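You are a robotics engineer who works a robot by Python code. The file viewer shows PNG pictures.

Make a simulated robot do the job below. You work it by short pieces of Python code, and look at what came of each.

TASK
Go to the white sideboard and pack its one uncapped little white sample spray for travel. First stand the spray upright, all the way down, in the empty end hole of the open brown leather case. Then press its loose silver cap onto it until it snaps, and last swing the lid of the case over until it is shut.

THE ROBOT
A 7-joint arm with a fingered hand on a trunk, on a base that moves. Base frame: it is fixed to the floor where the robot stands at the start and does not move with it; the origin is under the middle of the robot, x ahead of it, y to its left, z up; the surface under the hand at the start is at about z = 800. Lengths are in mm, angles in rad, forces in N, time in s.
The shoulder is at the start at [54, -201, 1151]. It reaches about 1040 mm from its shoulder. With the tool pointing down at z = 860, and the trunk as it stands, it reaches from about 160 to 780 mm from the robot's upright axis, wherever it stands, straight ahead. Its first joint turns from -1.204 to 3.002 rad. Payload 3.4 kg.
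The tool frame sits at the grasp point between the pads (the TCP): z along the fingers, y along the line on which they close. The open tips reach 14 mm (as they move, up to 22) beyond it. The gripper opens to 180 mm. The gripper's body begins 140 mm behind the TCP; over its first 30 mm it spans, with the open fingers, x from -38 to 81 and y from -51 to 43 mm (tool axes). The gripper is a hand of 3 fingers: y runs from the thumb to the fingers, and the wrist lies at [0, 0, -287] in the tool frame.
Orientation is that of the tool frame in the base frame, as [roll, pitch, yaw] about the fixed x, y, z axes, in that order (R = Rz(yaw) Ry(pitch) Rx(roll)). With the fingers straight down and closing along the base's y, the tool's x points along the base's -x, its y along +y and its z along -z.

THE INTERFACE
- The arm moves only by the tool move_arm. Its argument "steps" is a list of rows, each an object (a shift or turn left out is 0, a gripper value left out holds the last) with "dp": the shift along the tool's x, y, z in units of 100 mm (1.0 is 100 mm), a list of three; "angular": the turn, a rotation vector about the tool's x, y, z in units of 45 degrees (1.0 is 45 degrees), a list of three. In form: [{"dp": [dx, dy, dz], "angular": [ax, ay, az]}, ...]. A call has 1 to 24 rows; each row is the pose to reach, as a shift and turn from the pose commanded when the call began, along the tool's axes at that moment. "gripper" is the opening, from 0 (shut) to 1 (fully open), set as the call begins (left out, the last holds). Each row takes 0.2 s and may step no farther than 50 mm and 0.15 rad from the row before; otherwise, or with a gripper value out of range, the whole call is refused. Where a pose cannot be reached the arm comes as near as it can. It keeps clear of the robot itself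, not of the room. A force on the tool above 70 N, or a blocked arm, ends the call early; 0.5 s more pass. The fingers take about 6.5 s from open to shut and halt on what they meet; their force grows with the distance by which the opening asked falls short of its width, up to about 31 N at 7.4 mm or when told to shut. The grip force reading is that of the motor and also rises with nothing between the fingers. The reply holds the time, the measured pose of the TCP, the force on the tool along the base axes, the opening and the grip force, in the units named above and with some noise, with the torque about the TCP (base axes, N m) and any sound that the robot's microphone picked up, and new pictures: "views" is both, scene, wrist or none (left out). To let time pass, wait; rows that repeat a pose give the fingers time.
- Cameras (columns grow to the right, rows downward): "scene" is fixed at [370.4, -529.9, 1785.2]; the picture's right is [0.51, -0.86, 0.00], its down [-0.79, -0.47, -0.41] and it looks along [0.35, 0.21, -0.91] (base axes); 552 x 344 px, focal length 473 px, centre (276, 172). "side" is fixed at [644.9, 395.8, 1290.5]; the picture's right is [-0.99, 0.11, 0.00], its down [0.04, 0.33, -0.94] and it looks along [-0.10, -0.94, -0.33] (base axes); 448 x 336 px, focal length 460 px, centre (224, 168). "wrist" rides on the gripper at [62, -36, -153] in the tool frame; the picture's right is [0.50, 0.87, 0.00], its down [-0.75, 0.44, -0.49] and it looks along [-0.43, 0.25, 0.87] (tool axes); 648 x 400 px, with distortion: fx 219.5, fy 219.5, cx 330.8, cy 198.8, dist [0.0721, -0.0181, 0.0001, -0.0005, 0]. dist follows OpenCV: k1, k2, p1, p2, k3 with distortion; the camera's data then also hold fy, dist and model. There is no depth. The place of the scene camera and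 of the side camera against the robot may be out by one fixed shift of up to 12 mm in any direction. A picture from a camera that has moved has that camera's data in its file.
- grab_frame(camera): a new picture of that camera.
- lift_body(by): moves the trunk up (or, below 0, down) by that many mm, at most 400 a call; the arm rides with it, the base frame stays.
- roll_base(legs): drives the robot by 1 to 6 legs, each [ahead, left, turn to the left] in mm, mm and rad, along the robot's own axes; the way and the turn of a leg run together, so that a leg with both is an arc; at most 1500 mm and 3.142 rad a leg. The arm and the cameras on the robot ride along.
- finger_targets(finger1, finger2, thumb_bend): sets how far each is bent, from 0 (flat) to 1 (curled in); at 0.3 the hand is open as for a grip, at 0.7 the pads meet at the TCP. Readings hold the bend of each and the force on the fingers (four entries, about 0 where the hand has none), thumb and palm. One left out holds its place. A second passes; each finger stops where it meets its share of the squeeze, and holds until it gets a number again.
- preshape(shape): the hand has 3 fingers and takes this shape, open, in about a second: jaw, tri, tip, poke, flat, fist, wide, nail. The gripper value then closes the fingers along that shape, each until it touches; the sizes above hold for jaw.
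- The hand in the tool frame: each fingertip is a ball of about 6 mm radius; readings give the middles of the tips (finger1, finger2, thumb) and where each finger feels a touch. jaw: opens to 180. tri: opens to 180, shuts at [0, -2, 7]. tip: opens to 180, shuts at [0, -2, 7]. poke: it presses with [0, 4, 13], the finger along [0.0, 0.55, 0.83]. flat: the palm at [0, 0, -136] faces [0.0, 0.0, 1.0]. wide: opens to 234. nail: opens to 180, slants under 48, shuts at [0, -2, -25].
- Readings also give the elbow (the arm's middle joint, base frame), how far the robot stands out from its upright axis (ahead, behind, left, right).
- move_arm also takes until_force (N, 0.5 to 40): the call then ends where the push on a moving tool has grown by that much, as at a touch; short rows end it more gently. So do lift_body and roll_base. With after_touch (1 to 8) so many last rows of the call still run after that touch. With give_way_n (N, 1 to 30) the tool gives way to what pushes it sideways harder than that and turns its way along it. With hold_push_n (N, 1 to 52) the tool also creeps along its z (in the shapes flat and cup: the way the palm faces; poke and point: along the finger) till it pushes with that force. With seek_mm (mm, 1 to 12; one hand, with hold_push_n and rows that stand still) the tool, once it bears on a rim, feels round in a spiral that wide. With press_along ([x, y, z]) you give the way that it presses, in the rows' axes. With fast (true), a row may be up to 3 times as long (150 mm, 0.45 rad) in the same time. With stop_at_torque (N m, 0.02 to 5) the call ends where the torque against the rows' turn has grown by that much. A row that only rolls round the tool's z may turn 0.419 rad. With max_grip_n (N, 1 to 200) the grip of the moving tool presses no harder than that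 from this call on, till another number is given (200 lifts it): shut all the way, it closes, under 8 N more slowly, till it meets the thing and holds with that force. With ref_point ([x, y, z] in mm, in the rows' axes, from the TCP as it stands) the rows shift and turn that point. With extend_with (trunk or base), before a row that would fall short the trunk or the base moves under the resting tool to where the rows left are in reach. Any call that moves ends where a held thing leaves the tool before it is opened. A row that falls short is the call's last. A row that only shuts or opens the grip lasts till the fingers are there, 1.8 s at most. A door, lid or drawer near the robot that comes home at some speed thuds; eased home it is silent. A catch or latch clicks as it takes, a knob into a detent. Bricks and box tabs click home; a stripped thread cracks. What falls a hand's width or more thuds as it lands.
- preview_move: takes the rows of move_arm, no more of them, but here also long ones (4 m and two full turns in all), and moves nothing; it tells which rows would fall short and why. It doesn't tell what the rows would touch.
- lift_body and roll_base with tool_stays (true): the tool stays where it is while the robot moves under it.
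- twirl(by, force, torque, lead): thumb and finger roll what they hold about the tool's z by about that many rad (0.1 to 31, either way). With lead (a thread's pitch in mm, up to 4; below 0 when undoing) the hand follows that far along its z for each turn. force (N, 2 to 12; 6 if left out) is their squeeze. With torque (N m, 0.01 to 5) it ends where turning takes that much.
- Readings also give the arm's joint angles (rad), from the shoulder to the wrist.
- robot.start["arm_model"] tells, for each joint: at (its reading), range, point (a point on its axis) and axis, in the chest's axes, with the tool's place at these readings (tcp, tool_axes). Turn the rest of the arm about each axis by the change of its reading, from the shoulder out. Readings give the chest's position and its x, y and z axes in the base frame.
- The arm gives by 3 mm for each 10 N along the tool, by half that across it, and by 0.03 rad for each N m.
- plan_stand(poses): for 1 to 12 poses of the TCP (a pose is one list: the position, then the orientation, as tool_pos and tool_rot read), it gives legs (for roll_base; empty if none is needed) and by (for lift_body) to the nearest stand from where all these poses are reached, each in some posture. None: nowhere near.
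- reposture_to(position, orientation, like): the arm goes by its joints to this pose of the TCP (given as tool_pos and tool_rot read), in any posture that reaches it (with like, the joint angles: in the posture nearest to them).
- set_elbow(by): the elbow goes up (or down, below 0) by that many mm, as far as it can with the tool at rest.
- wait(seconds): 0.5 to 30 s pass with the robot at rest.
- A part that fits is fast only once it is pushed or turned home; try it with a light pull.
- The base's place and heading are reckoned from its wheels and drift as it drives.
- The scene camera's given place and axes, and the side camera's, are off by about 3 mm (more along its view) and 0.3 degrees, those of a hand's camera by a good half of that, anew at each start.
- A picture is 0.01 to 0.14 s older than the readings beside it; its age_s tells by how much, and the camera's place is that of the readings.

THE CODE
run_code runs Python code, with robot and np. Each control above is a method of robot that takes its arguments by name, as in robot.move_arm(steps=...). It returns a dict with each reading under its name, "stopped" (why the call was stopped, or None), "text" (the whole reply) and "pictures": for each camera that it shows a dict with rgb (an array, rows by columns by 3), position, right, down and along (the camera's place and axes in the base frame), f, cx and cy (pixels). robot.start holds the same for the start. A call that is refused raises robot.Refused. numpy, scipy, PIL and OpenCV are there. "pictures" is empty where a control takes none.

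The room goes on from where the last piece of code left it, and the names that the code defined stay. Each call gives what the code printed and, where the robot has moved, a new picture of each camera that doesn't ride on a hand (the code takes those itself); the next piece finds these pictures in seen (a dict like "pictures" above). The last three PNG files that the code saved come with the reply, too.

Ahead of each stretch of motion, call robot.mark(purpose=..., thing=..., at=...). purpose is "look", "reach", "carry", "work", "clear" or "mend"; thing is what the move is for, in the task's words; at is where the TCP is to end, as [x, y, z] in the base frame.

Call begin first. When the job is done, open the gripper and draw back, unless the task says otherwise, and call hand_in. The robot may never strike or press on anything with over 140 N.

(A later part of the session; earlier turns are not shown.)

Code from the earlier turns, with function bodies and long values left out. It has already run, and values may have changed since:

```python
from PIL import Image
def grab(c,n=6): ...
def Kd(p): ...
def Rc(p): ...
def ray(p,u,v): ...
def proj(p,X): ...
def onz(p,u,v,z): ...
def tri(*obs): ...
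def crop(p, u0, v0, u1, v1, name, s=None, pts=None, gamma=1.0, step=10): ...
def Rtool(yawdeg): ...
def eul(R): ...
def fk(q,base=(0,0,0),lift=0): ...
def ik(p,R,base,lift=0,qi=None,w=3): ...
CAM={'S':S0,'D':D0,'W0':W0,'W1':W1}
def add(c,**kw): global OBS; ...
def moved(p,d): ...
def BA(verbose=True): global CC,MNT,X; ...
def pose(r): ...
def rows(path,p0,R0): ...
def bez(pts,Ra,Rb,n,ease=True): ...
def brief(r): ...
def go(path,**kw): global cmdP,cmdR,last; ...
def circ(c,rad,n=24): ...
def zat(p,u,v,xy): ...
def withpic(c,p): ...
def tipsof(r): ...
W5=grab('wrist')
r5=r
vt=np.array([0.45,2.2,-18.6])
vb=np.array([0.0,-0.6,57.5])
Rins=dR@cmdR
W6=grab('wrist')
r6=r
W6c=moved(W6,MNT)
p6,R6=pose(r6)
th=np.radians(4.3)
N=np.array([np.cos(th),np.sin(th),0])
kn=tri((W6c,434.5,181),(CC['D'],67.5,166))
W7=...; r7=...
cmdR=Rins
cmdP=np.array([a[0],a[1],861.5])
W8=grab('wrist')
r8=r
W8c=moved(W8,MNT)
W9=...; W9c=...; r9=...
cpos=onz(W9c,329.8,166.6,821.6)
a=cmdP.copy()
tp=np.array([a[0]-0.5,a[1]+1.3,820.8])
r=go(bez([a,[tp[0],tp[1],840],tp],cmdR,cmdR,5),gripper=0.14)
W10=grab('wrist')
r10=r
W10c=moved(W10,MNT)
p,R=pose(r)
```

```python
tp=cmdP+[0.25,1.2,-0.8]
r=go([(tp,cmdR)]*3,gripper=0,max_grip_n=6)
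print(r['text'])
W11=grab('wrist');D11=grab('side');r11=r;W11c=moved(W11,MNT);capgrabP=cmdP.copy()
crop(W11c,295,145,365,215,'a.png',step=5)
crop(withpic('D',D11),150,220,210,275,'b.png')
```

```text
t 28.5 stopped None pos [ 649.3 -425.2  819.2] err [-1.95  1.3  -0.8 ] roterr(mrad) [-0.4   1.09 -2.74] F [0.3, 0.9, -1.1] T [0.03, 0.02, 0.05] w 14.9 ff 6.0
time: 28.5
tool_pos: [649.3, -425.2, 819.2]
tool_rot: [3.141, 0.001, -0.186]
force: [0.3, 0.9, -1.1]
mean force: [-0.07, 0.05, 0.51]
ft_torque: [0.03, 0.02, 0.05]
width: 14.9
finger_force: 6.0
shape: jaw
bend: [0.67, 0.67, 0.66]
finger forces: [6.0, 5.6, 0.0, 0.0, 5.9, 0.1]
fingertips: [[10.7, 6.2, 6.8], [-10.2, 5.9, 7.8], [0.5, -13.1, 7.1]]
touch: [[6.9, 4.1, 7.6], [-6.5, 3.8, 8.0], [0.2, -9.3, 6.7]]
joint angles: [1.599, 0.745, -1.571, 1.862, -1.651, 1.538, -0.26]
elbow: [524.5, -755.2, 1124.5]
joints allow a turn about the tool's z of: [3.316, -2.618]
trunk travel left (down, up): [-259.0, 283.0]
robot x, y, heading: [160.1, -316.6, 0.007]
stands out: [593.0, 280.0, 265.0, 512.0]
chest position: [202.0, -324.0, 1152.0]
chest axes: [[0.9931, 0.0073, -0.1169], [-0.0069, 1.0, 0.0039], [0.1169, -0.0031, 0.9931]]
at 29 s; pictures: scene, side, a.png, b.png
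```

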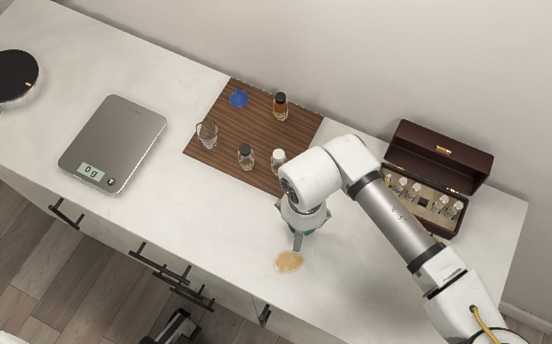

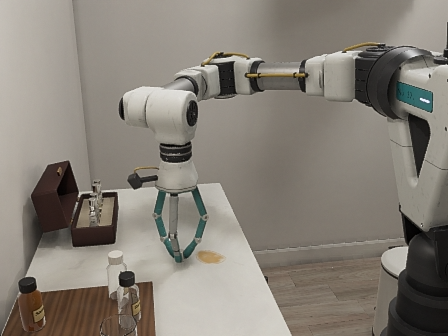

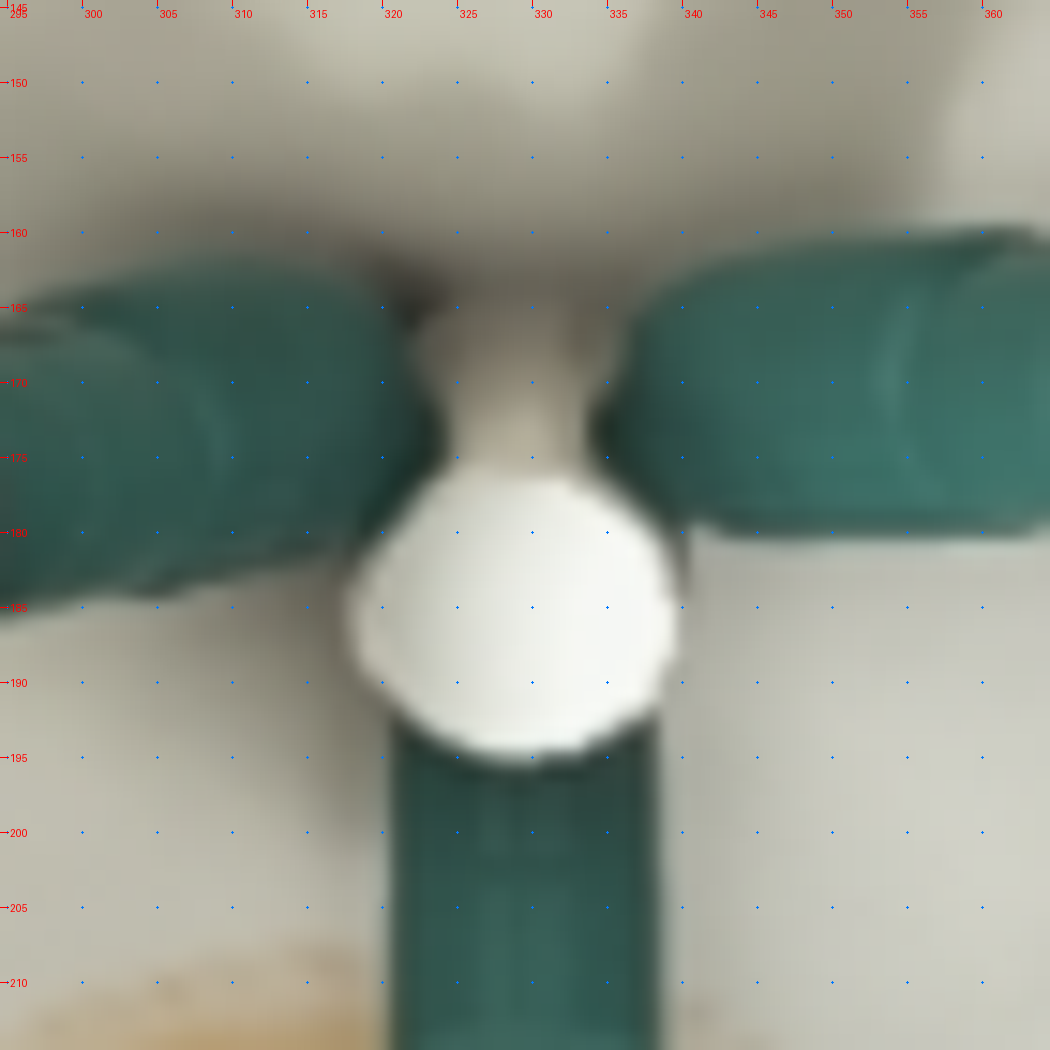

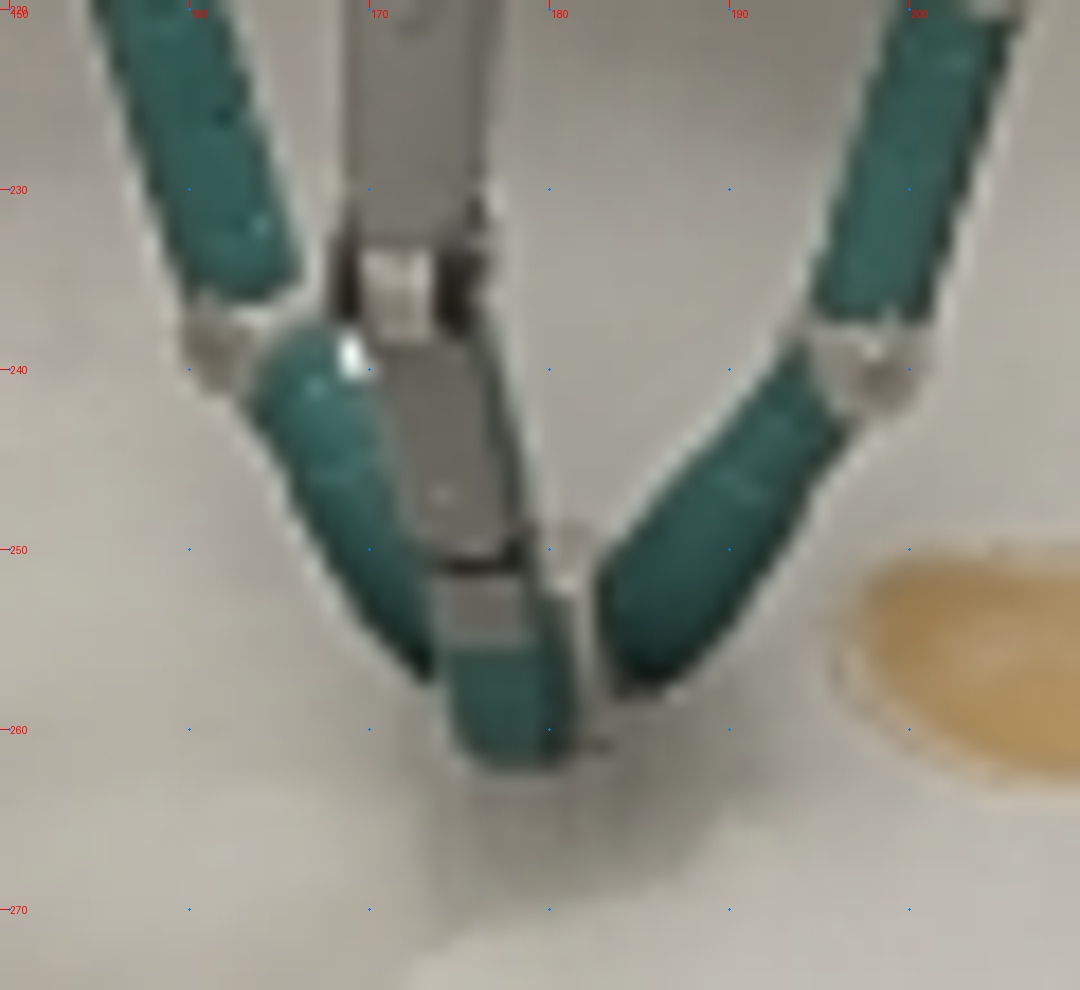

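```python
robot.mark(purpose='carry',thing='loose silver cap',at=[834,-531,903])
a=cmdP.copy()
r=go(bez([a,a+[0,0,110],[700,-460,960],[800,-526,975],[827,-534,919]],cmdR,cmdR,14),max_grip_n=20)
print(r['finger forces'],r['fingertips'],r.get('touch'))
W12=grab('wrist');D12=grab('side');S12=grab('scene');r12=r;W12c=moved(W12,MNT)
crop(W12c,295,130,385,205,'a.png',step=5,gamma=.8)
crop(withpic('D',D12),70,170,120,230,'b.png')
crop(withpic('S',S12),365,150,425,210,'c.png')
```

```text
t 32.0 stopped None pos [ 827.6 -534.7  918.5] err [ 0.6 -0.7 -0.5] roterr(mrad) [-0.4   1.09 -2.74] F [0.2, 0.0, -0.4] T [0.0, 0.03, 0.01] w 14.8 ff 20.0
[18.3, 18.8, 0.1, 0.0, 18.4, 0.1] [[9.8, 6.4, 6.9], [-10.9, 5.7, 7.1], [-0.6, -10.7, 5.8]] [[7.3, 4.6, 6.6], [-6.8, 5.0, 6.9], [-0.4, -8.1, 6.2]]
at 32 s; pictures: scene, side, a.png, b.png, c.png
```

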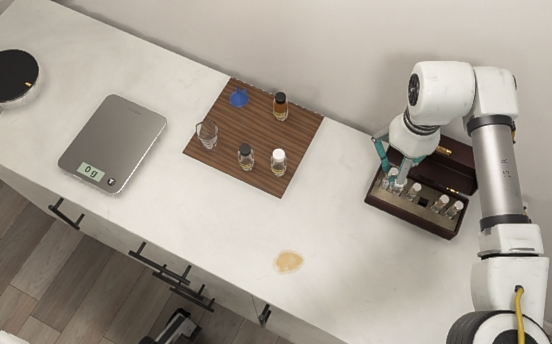

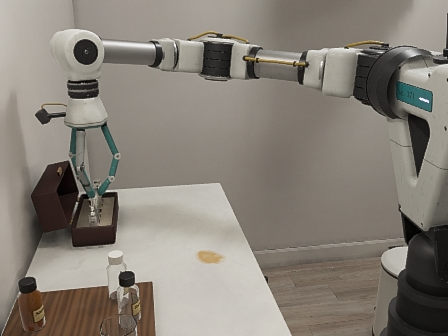

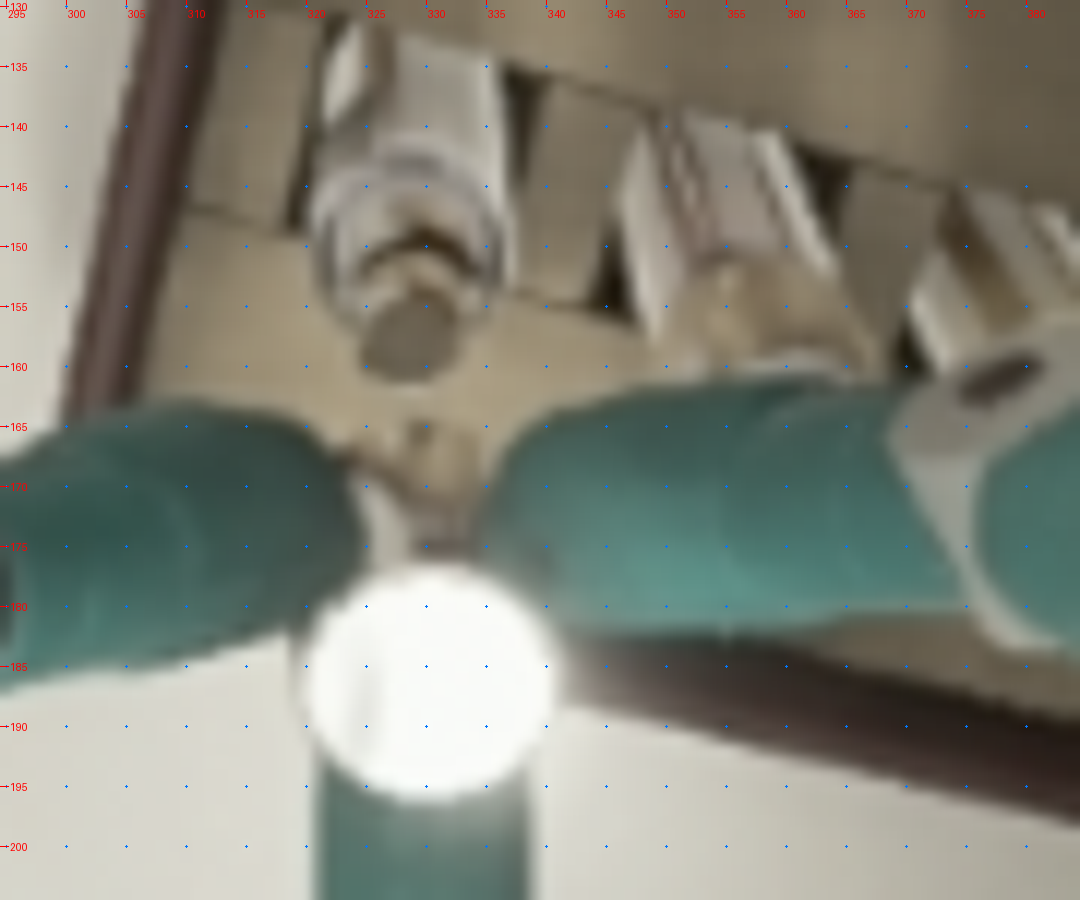

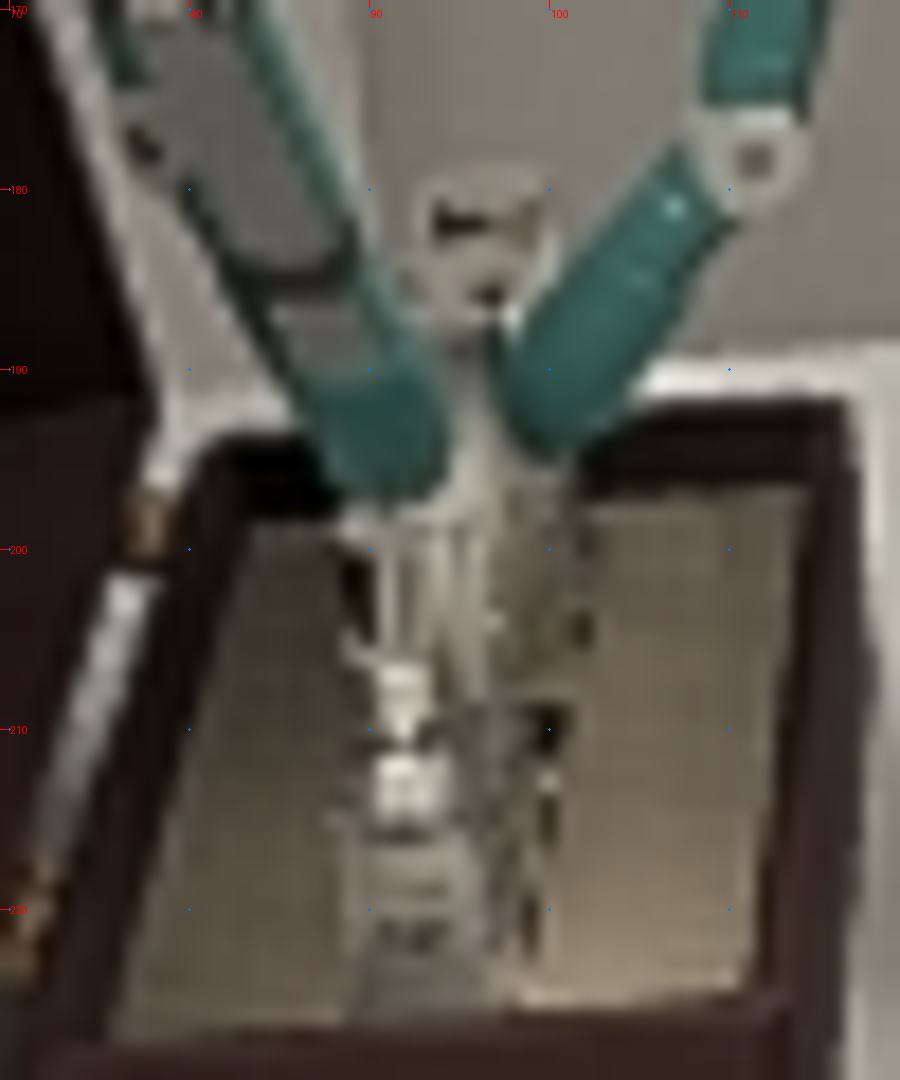

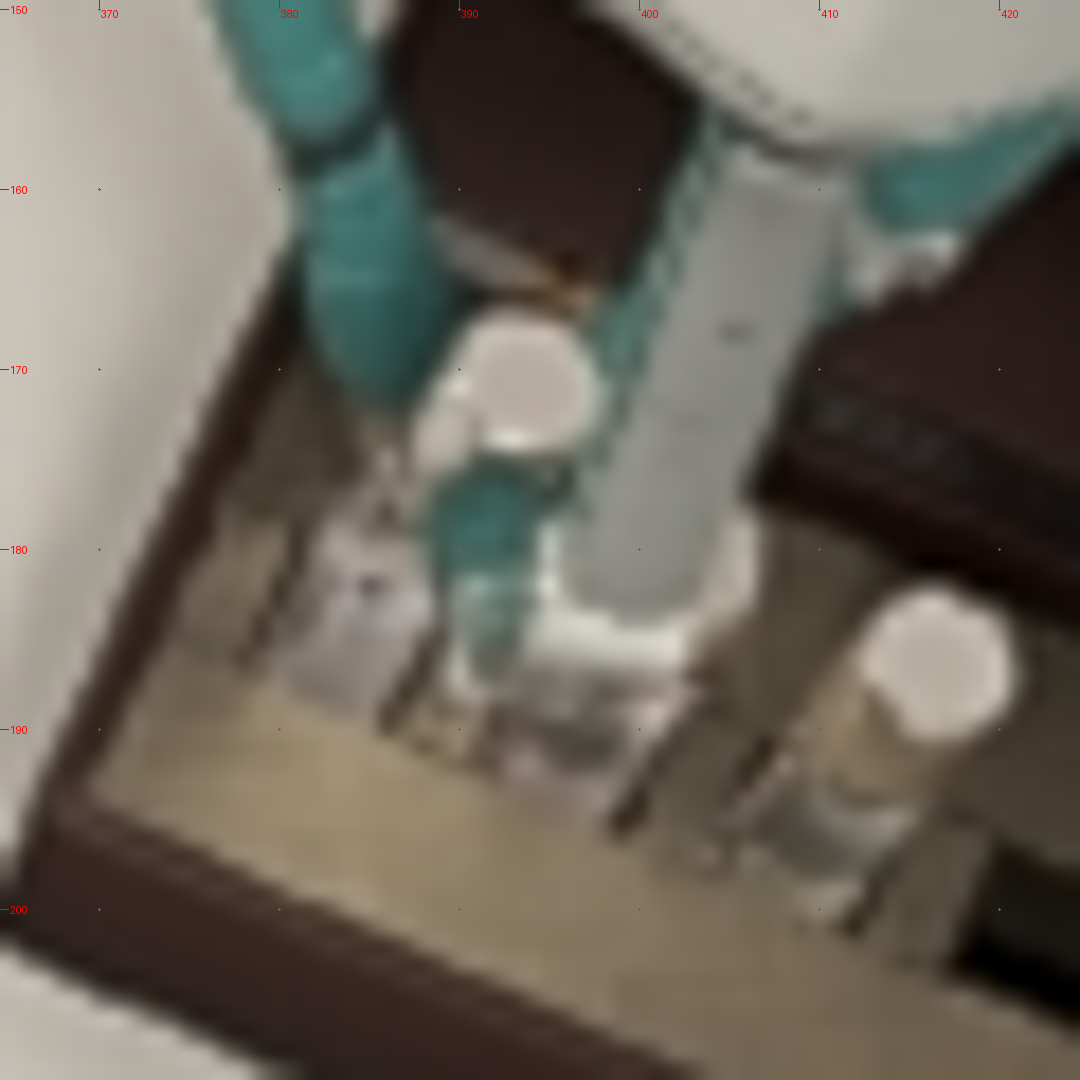

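```python
p12,R12=pose(r12)
noz=onz(W12c,328.7,157.7,880.3);ct=onz(W12c,330.2,186.3,p12[2]+1.5)
print(noz,ct,noz-ct,R12.T@(ct-p12))
print('tri noz',tri((W12c,328.7,157.7),(CC['S'],389.3,173.2),(CC['D'],91.7,206.5)),'tri cap',tri((W12c,330.2,186.3),(CC['S'],393.6,170.7)))
print('cap bottom if level',proj(W12c,circ(ct-[0,0,22.5],8.3)).min(0))
d=noz-ct;d[2]=0
a=cmdP.copy();tp=a+d+[0,-0.2,-14.5]
r=go(bez([a,a+d+[0,0,-4],tp],cmdR,cmdR,4))
W13=grab('wrist');D13=grab('side');S13=grab('scene');r13=r;W13c=moved(W13,MNT);p13,R13=pose(r13)
ctt=R12.T@(ct-p12);c13=p13+R13@ctt
crop(W13c,295,130,385,205,'a.png',step=5,gamma=.8,pts=np.vstack([circ(c13,8.3),circ([c13[0],c13[1],861.5],8.3),circ(c13-[0,0,22.5],8.3)]))
crop(withpic('D',D13),70,170,120,230,'b.png')
```

```text
[ 833.18 -531.26  880.3 ] [ 824.82 -535.49  920.  ] [  8.36   4.23 -39.7 ] [-2.58  1.29 -1.5 ]
tri noz (array([ 834.72, -530.8 ,  882.84]), array([0.69, 3.35, 2.94])) tri cap (array([ 826.73, -535.45,  923.91]), array([0.62, 0.62]))
cap bottom if level [320.54 165.65]
t 33.4 stopped None pos [ 835.1 -528.2  903.6] err [-0.26  1.77 -0.9 ] roterr(mrad) [-0.4   1.09 -2.74] F [-0.1, -0.6, -0.1] T [0.01, 0.03, 0.03] w 14.8 ff 19.8
at 33 s; pictures: scene, side, a.png, b.png
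```

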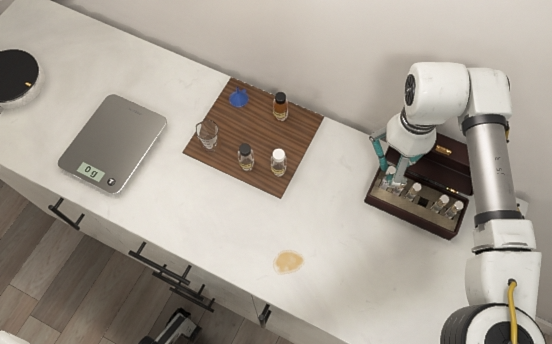

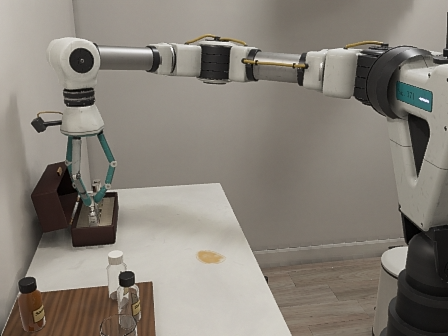

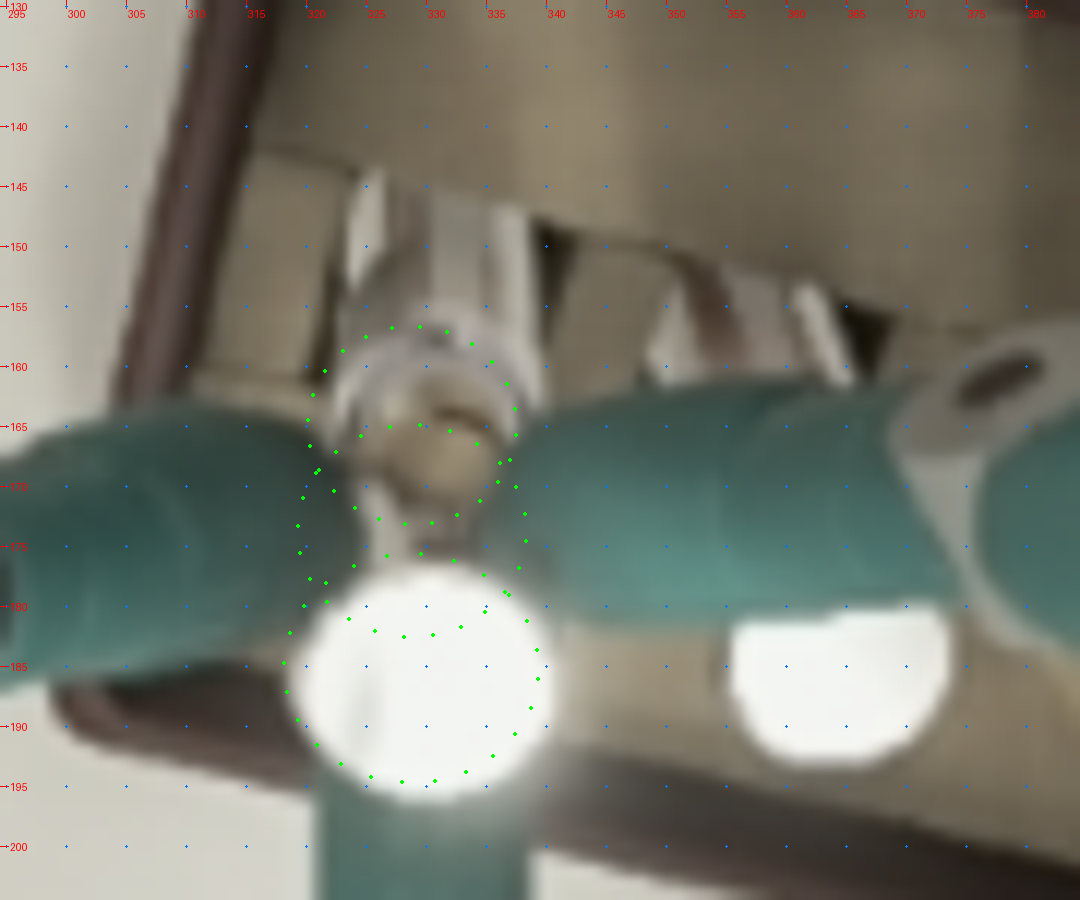

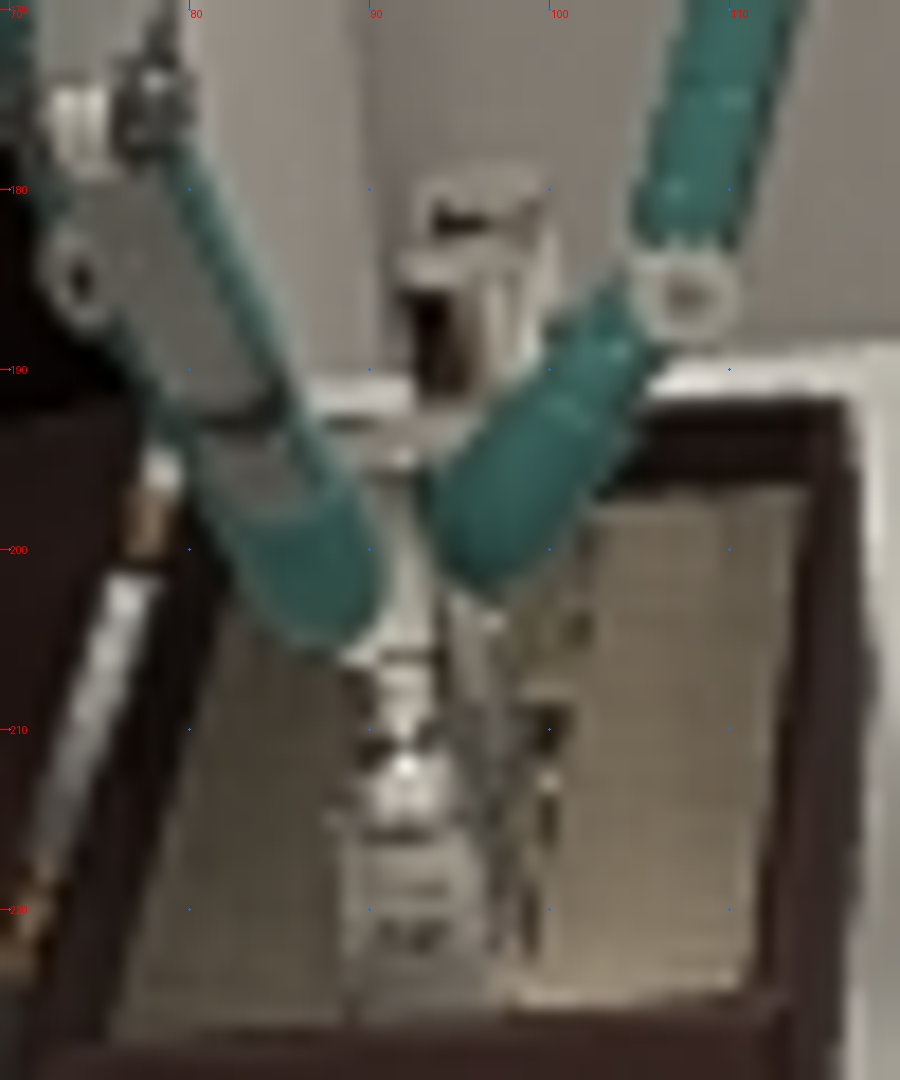

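```python
robot.mark(purpose='work',thing='loose silver cap',at=[835,-530,884])
a=cmdP+[0.2,-0.75,0];capA=a.copy();Rcap=cmdR.copy()
r=go([(a-[0,0,d],cmdR) for d in (1,4,7,9.5,12,14,15.5,17,18,19,20,21,22,23)],until_force=4,max_grip_n=28)
print(r['text'])
W14=grab('wrist');D14=grab('side');r14=r;W14c=moved(W14,MNT)
crop(W14c,295,140,385,215,'a.png',step=5,gamma=.8)
crop(withpic('D',D14),70,170,120,230,'b.png')
```

```text
t 34.9 stopped stopped in row 5: the force on the tool changed by as much as was asked; the commanded pose now lies on the row's line, as far along as the tool got pos [ 836.1 -529.1  900.3] err [0. 0. 0.] roterr(mrad) [0. 0. 0.] F [0.9, 1.2, 0.6] T [-0.02, 0.03, 0.0] w 15.5 ff 28.0
time: 34.9
tool_pos: [836.1, -529.1, 900.3]
tool_rot: [3.141, 0.001, -0.186]
force: [0.9, 1.2, 0.6]
ft_torque: [-0.02, 0.03, 0.0]
width: 15.5
finger_force: 28.0
shape: jaw
bend: [0.67, 0.69, 0.66]
finger forces: [29.0, 26.7, 0.1, 0.0, 27.7, 0.1]
fingertips: [[11.6, 3.5, 7.4], [-7.0, 7.1, 5.3], [-0.6, -10.7, 5.8]]
touch: [[8.9, 2.8, 7.3], [-5.1, 5.5, 6.3], [0.8, -8.9, 5.7]]
joint angles: [1.709, 0.668, -1.504, 1.187, -1.59, 1.656, -0.86]
elbow: [541.9, -731.6, 1161.2]
joints allow a turn about the tool's z of: [3.84, -2.094]
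trunk travel left (down, up): [-260.0, 283.0]
robot x, y, heading: [160.0, -316.6, 0.007]
stands out: [763.0, 280.0, 265.0, 492.0]
chest position: [202.1, -324.4, 1152.5]
chest axes: [[0.9932, 0.0074, -0.1166], [-0.0069, 1.0, 0.0042], [0.1166, -0.0033, 0.9932]]
stopped in row 5: the force on the tool changed by as much as was asked; the commanded pose now lies on the row's line, as far along as the tool got
at 35 s; pictures: scene, side, a.png, b.png
```

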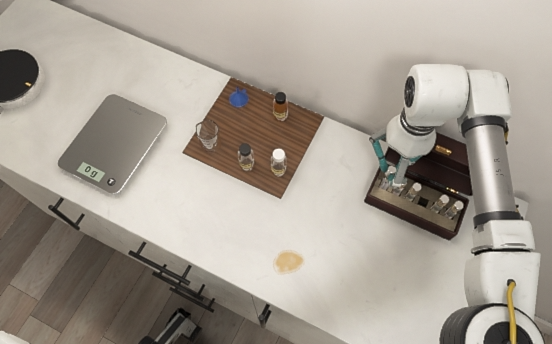

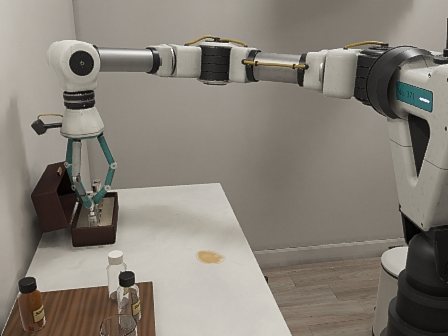

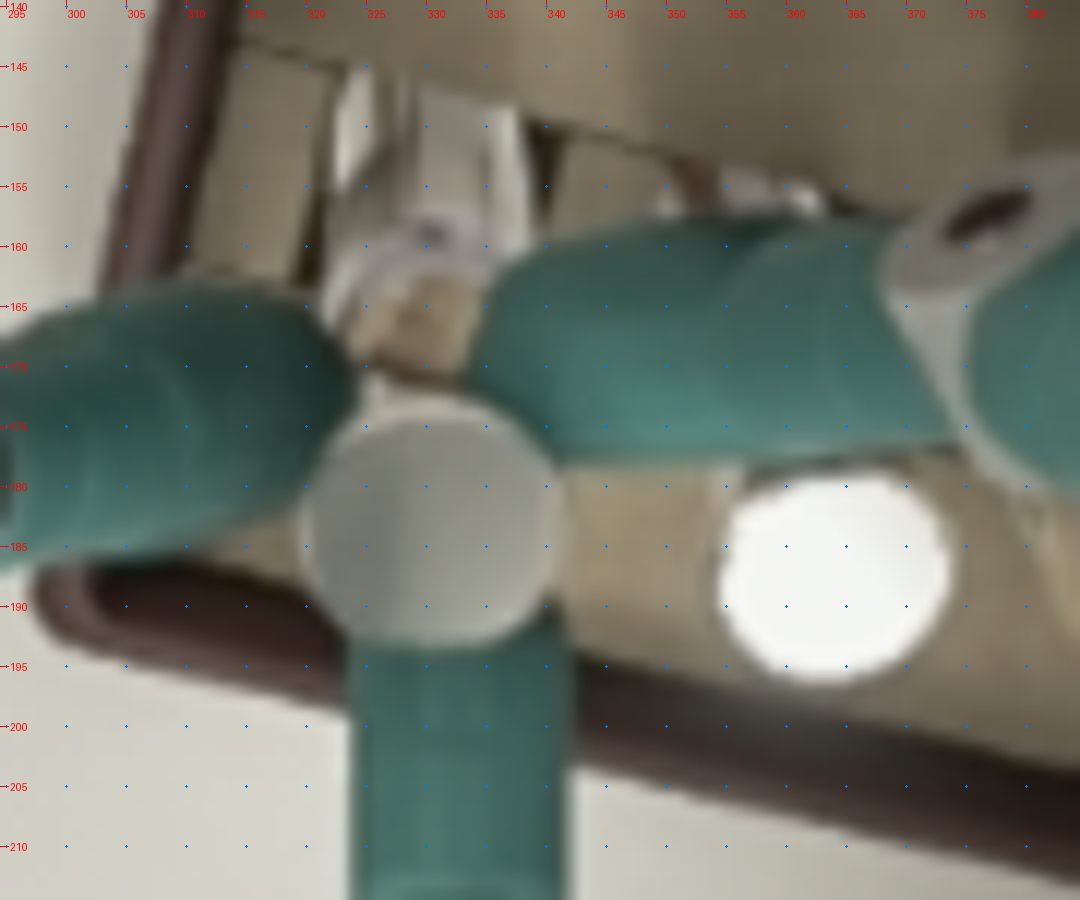

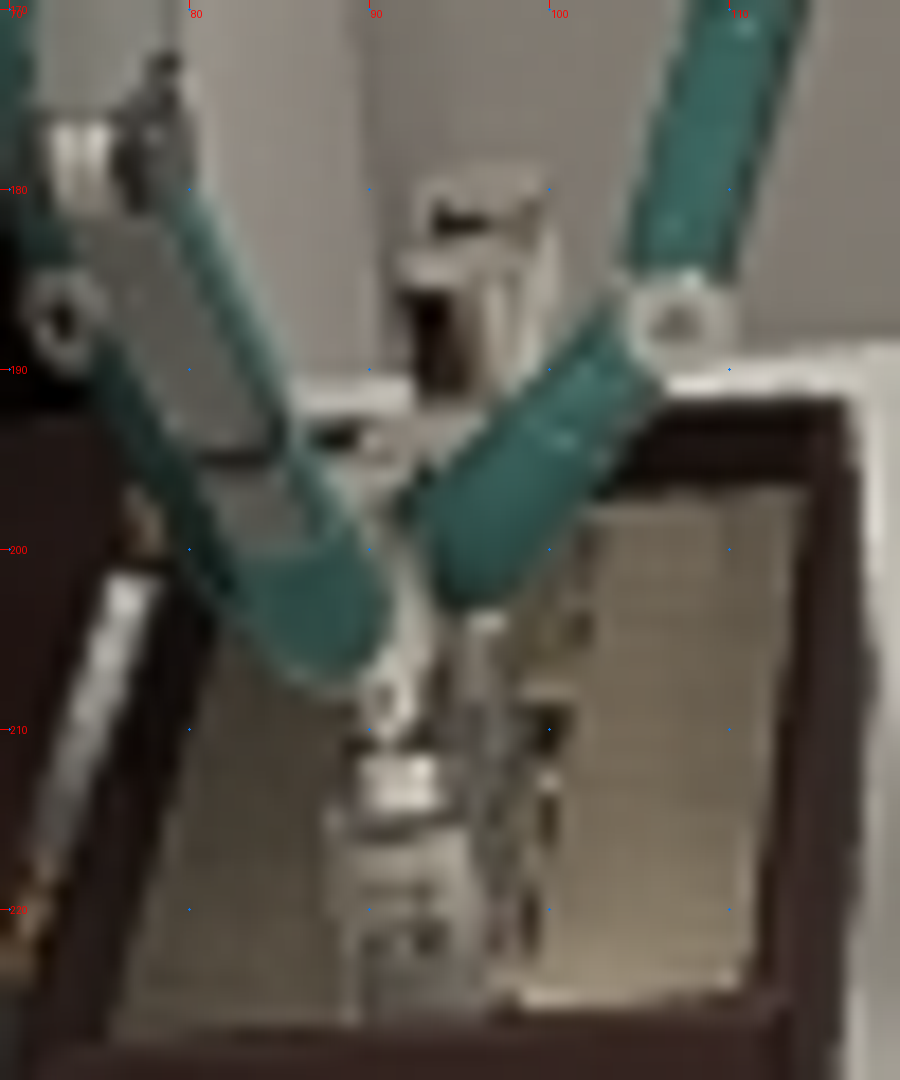

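```python
S14=grab('scene',12);D14=grab('side',12);W14=grab('wrist',12)
def pair(ps,box,name,**kw):
    ims=[crop(p,*box,None,**kw) for p in ps]
    o=Image.new('RGB',(sum(i.width for i in ims),ims[0].height));x=0
    for i in ims:o.paste(i,(x,0));x+=i.width
    o.save(name)
pair([S13,S14],(372,155,412,195),'a.png',s=20,step=5)
pair([D13,D14],(77,185,107,228),'b.png',s=24,step=5)
pair([W13,W14],(310,145,350,200),'c.png',s=20,step=5,gamma=.8)
```

```text
at 35 s; pictures: a.png, b.png, c.png
```

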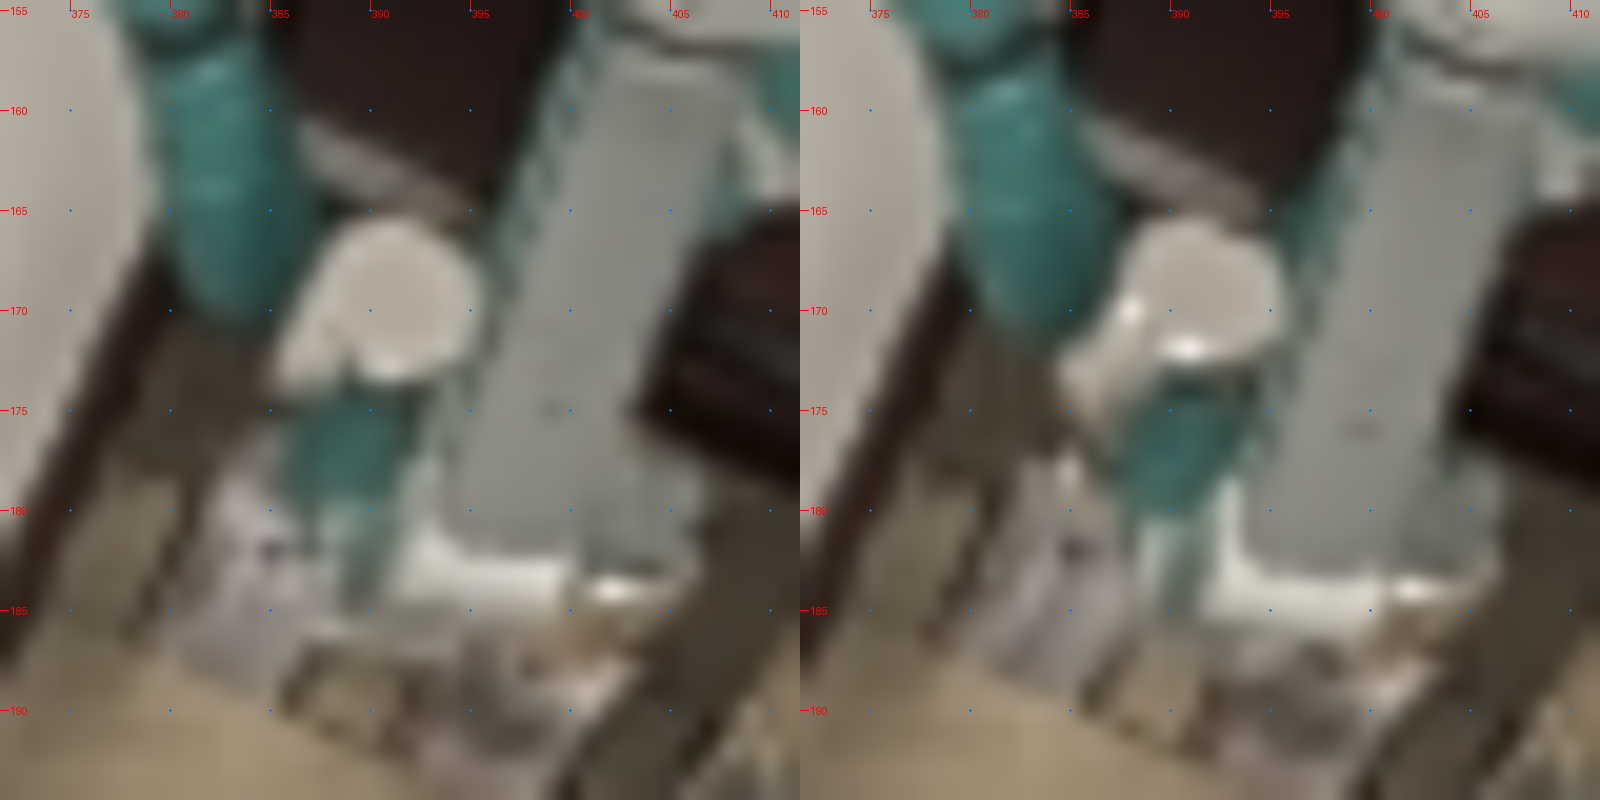

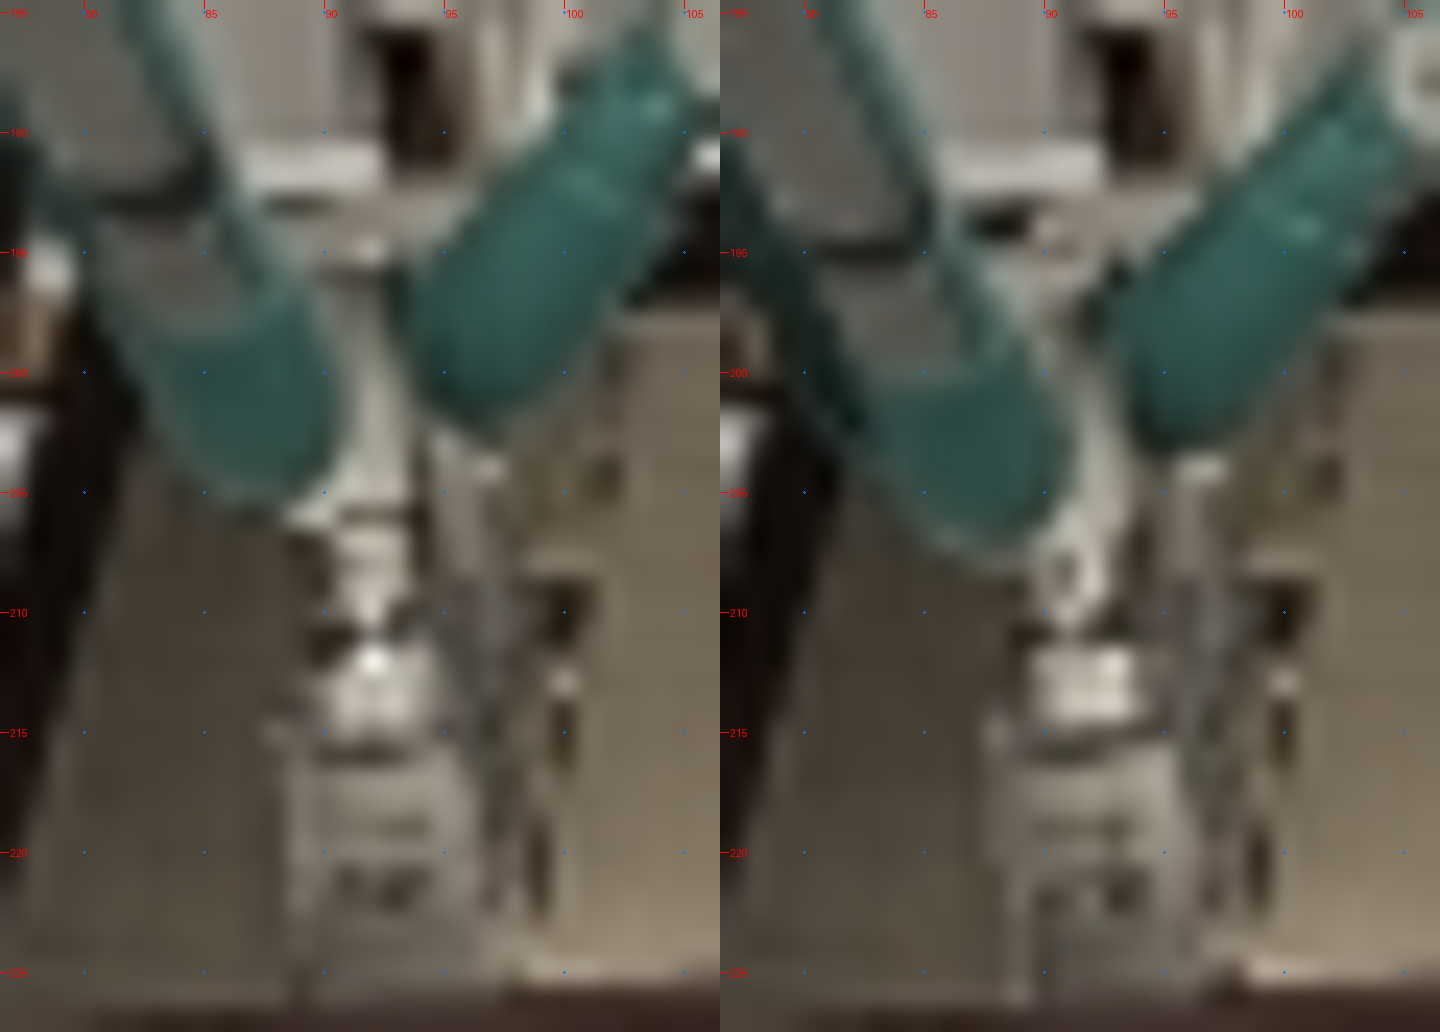

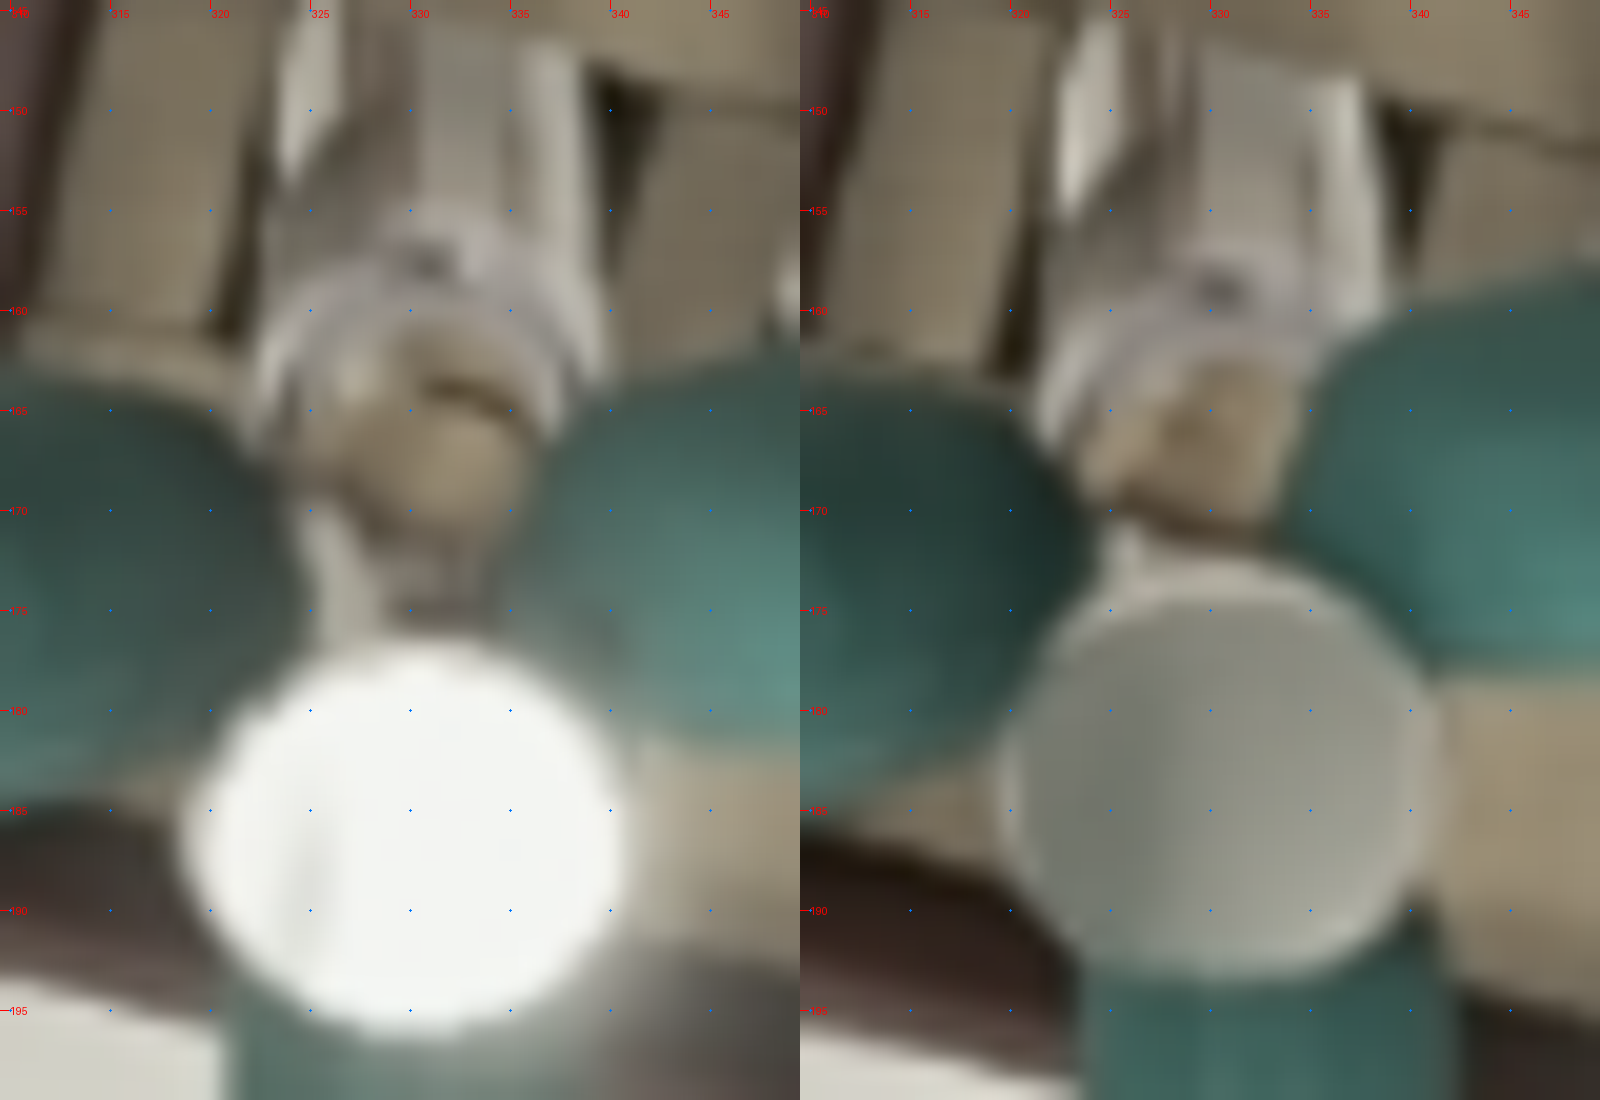

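```python
cmdR=Rcap.copy();cmdP=np.array([capA[0],capA[1],900.5])
robot.mark(purpose='mend',thing='loose silver cap',at=[834,-530,905])
a=cmdP.copy()
r=go([(a+[0,0,2],cmdR),(a+[-0.5,0,4],cmdR),(a+[-1,0,5],cmdR)],max_grip_n=14)
print(r['finger forces'],r['fingertips'],r.get('touch'))
S15=grab('scene',12);D15=grab('side',12);W15=grab('wrist',12);r15=r
pair([S13,S15],(372,155,412,195),'a.png',s=20,step=5)
pair([D13,D15],(77,185,107,228),'b.png',s=24,step=5)
pair([W13,W15],(310,145,350,200),'c.png',s=20,step=5,gamma=.8)
offs=[]
for W,rr in [(W5,r5),(W6,r6),(W7,r7),(W8,r8),(W9,r9),(W10,r10),(W11,r11),(W12,r12),(W13,r13),(W14,r14),(W15,r15)]:
    p,R=pose(rr);offs.append(np.r_[R.T@(W['position']-p),1000*R.T@W['along'],1000*R.T@W['right']]);print(offs[-1],W['position'])
print(np.mean(offs,0))
```

```text
t 36.1 stopped None pos [ 832.  -529.9  905.7] err [-2.56  0.82  0.2 ] roterr(mrad) [-0.4   1.09 -2.74] F [0.8, -0.3, -0.3] T [-0.03, 0.0, 0.03] w 4.5 ff 10.0
[12.6, 14.1, 0.0, 0.0, 14.7, 0.0] [[-11.3, 13.5, 2.3], [-8.1, -14.3, 2.9], [-0.7, -4.6, 4.9]] [[-11.7, 10.1, 2.6], [-9.8, -8.7, -0.1], [-2.5, -7.8, 2.7]]
[  61.99  -35.17 -152.75 -423.58  245.62  871.91  501.8   864.93    0.27] [ 891.5 -503.3 1089.5]
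[  61.83  -36.87 -151.75 -425.77  246.7   870.56  499.61  866.33   -1.11] [ 901.3 -501.7 1046.1]
[  61.42  -36.92 -154.35 -425.11  248.    870.5   499.69  866.17   -2.81] [ 899.9 -500.8 1015.8]
[  63.18  -34.81 -152.07 -424.56  247.81  870.8   501.62  865.19   -1.72] [ 900.2 -501.9 1067. ]
[  61.62  -37.18 -153.68 -427.18  248.44  869.37  500.44  865.79   -1.59] [ 718.9 -403.6 1009. ]
[  62.76  -35.46 -151.28 -426.12  247.53  870.17  501.35  865.21   -0.49] [ 717.6 -403.5  973.2]
[  62.62  -35.12 -152.88 -425.62  248.04  870.17  501.45  865.19   -1.39] [ 717.5 -402.2  972. ]
[  61.06  -36.36 -152.98 -426.32  247.56  869.97  499.99  866.08   -1.39] [ 894.5 -510.2 1071.4]
[  61.62  -35.55 -154.28 -426.73  248.66  869.47  500.26  865.92   -2.09] [ 902.4 -504.6 1057.8]
[  62.45  -35.5  -151.78 -426.14  246.92  870.37  499.43  866.38   -1.19] [ 904.2 -505.7 1052. ]
[  63.08  -35.92 -151.78 -424.82  247.99  870.67  501.53  865.07   -1.69] [ 900.8 -506.2 1057.4]
[  62.15  -35.9  -152.69 -425.63  247.57  870.36  500.65  865.66   -1.38]
at 36 s; pictures: scene, side, a.png, b.png, c.png
```

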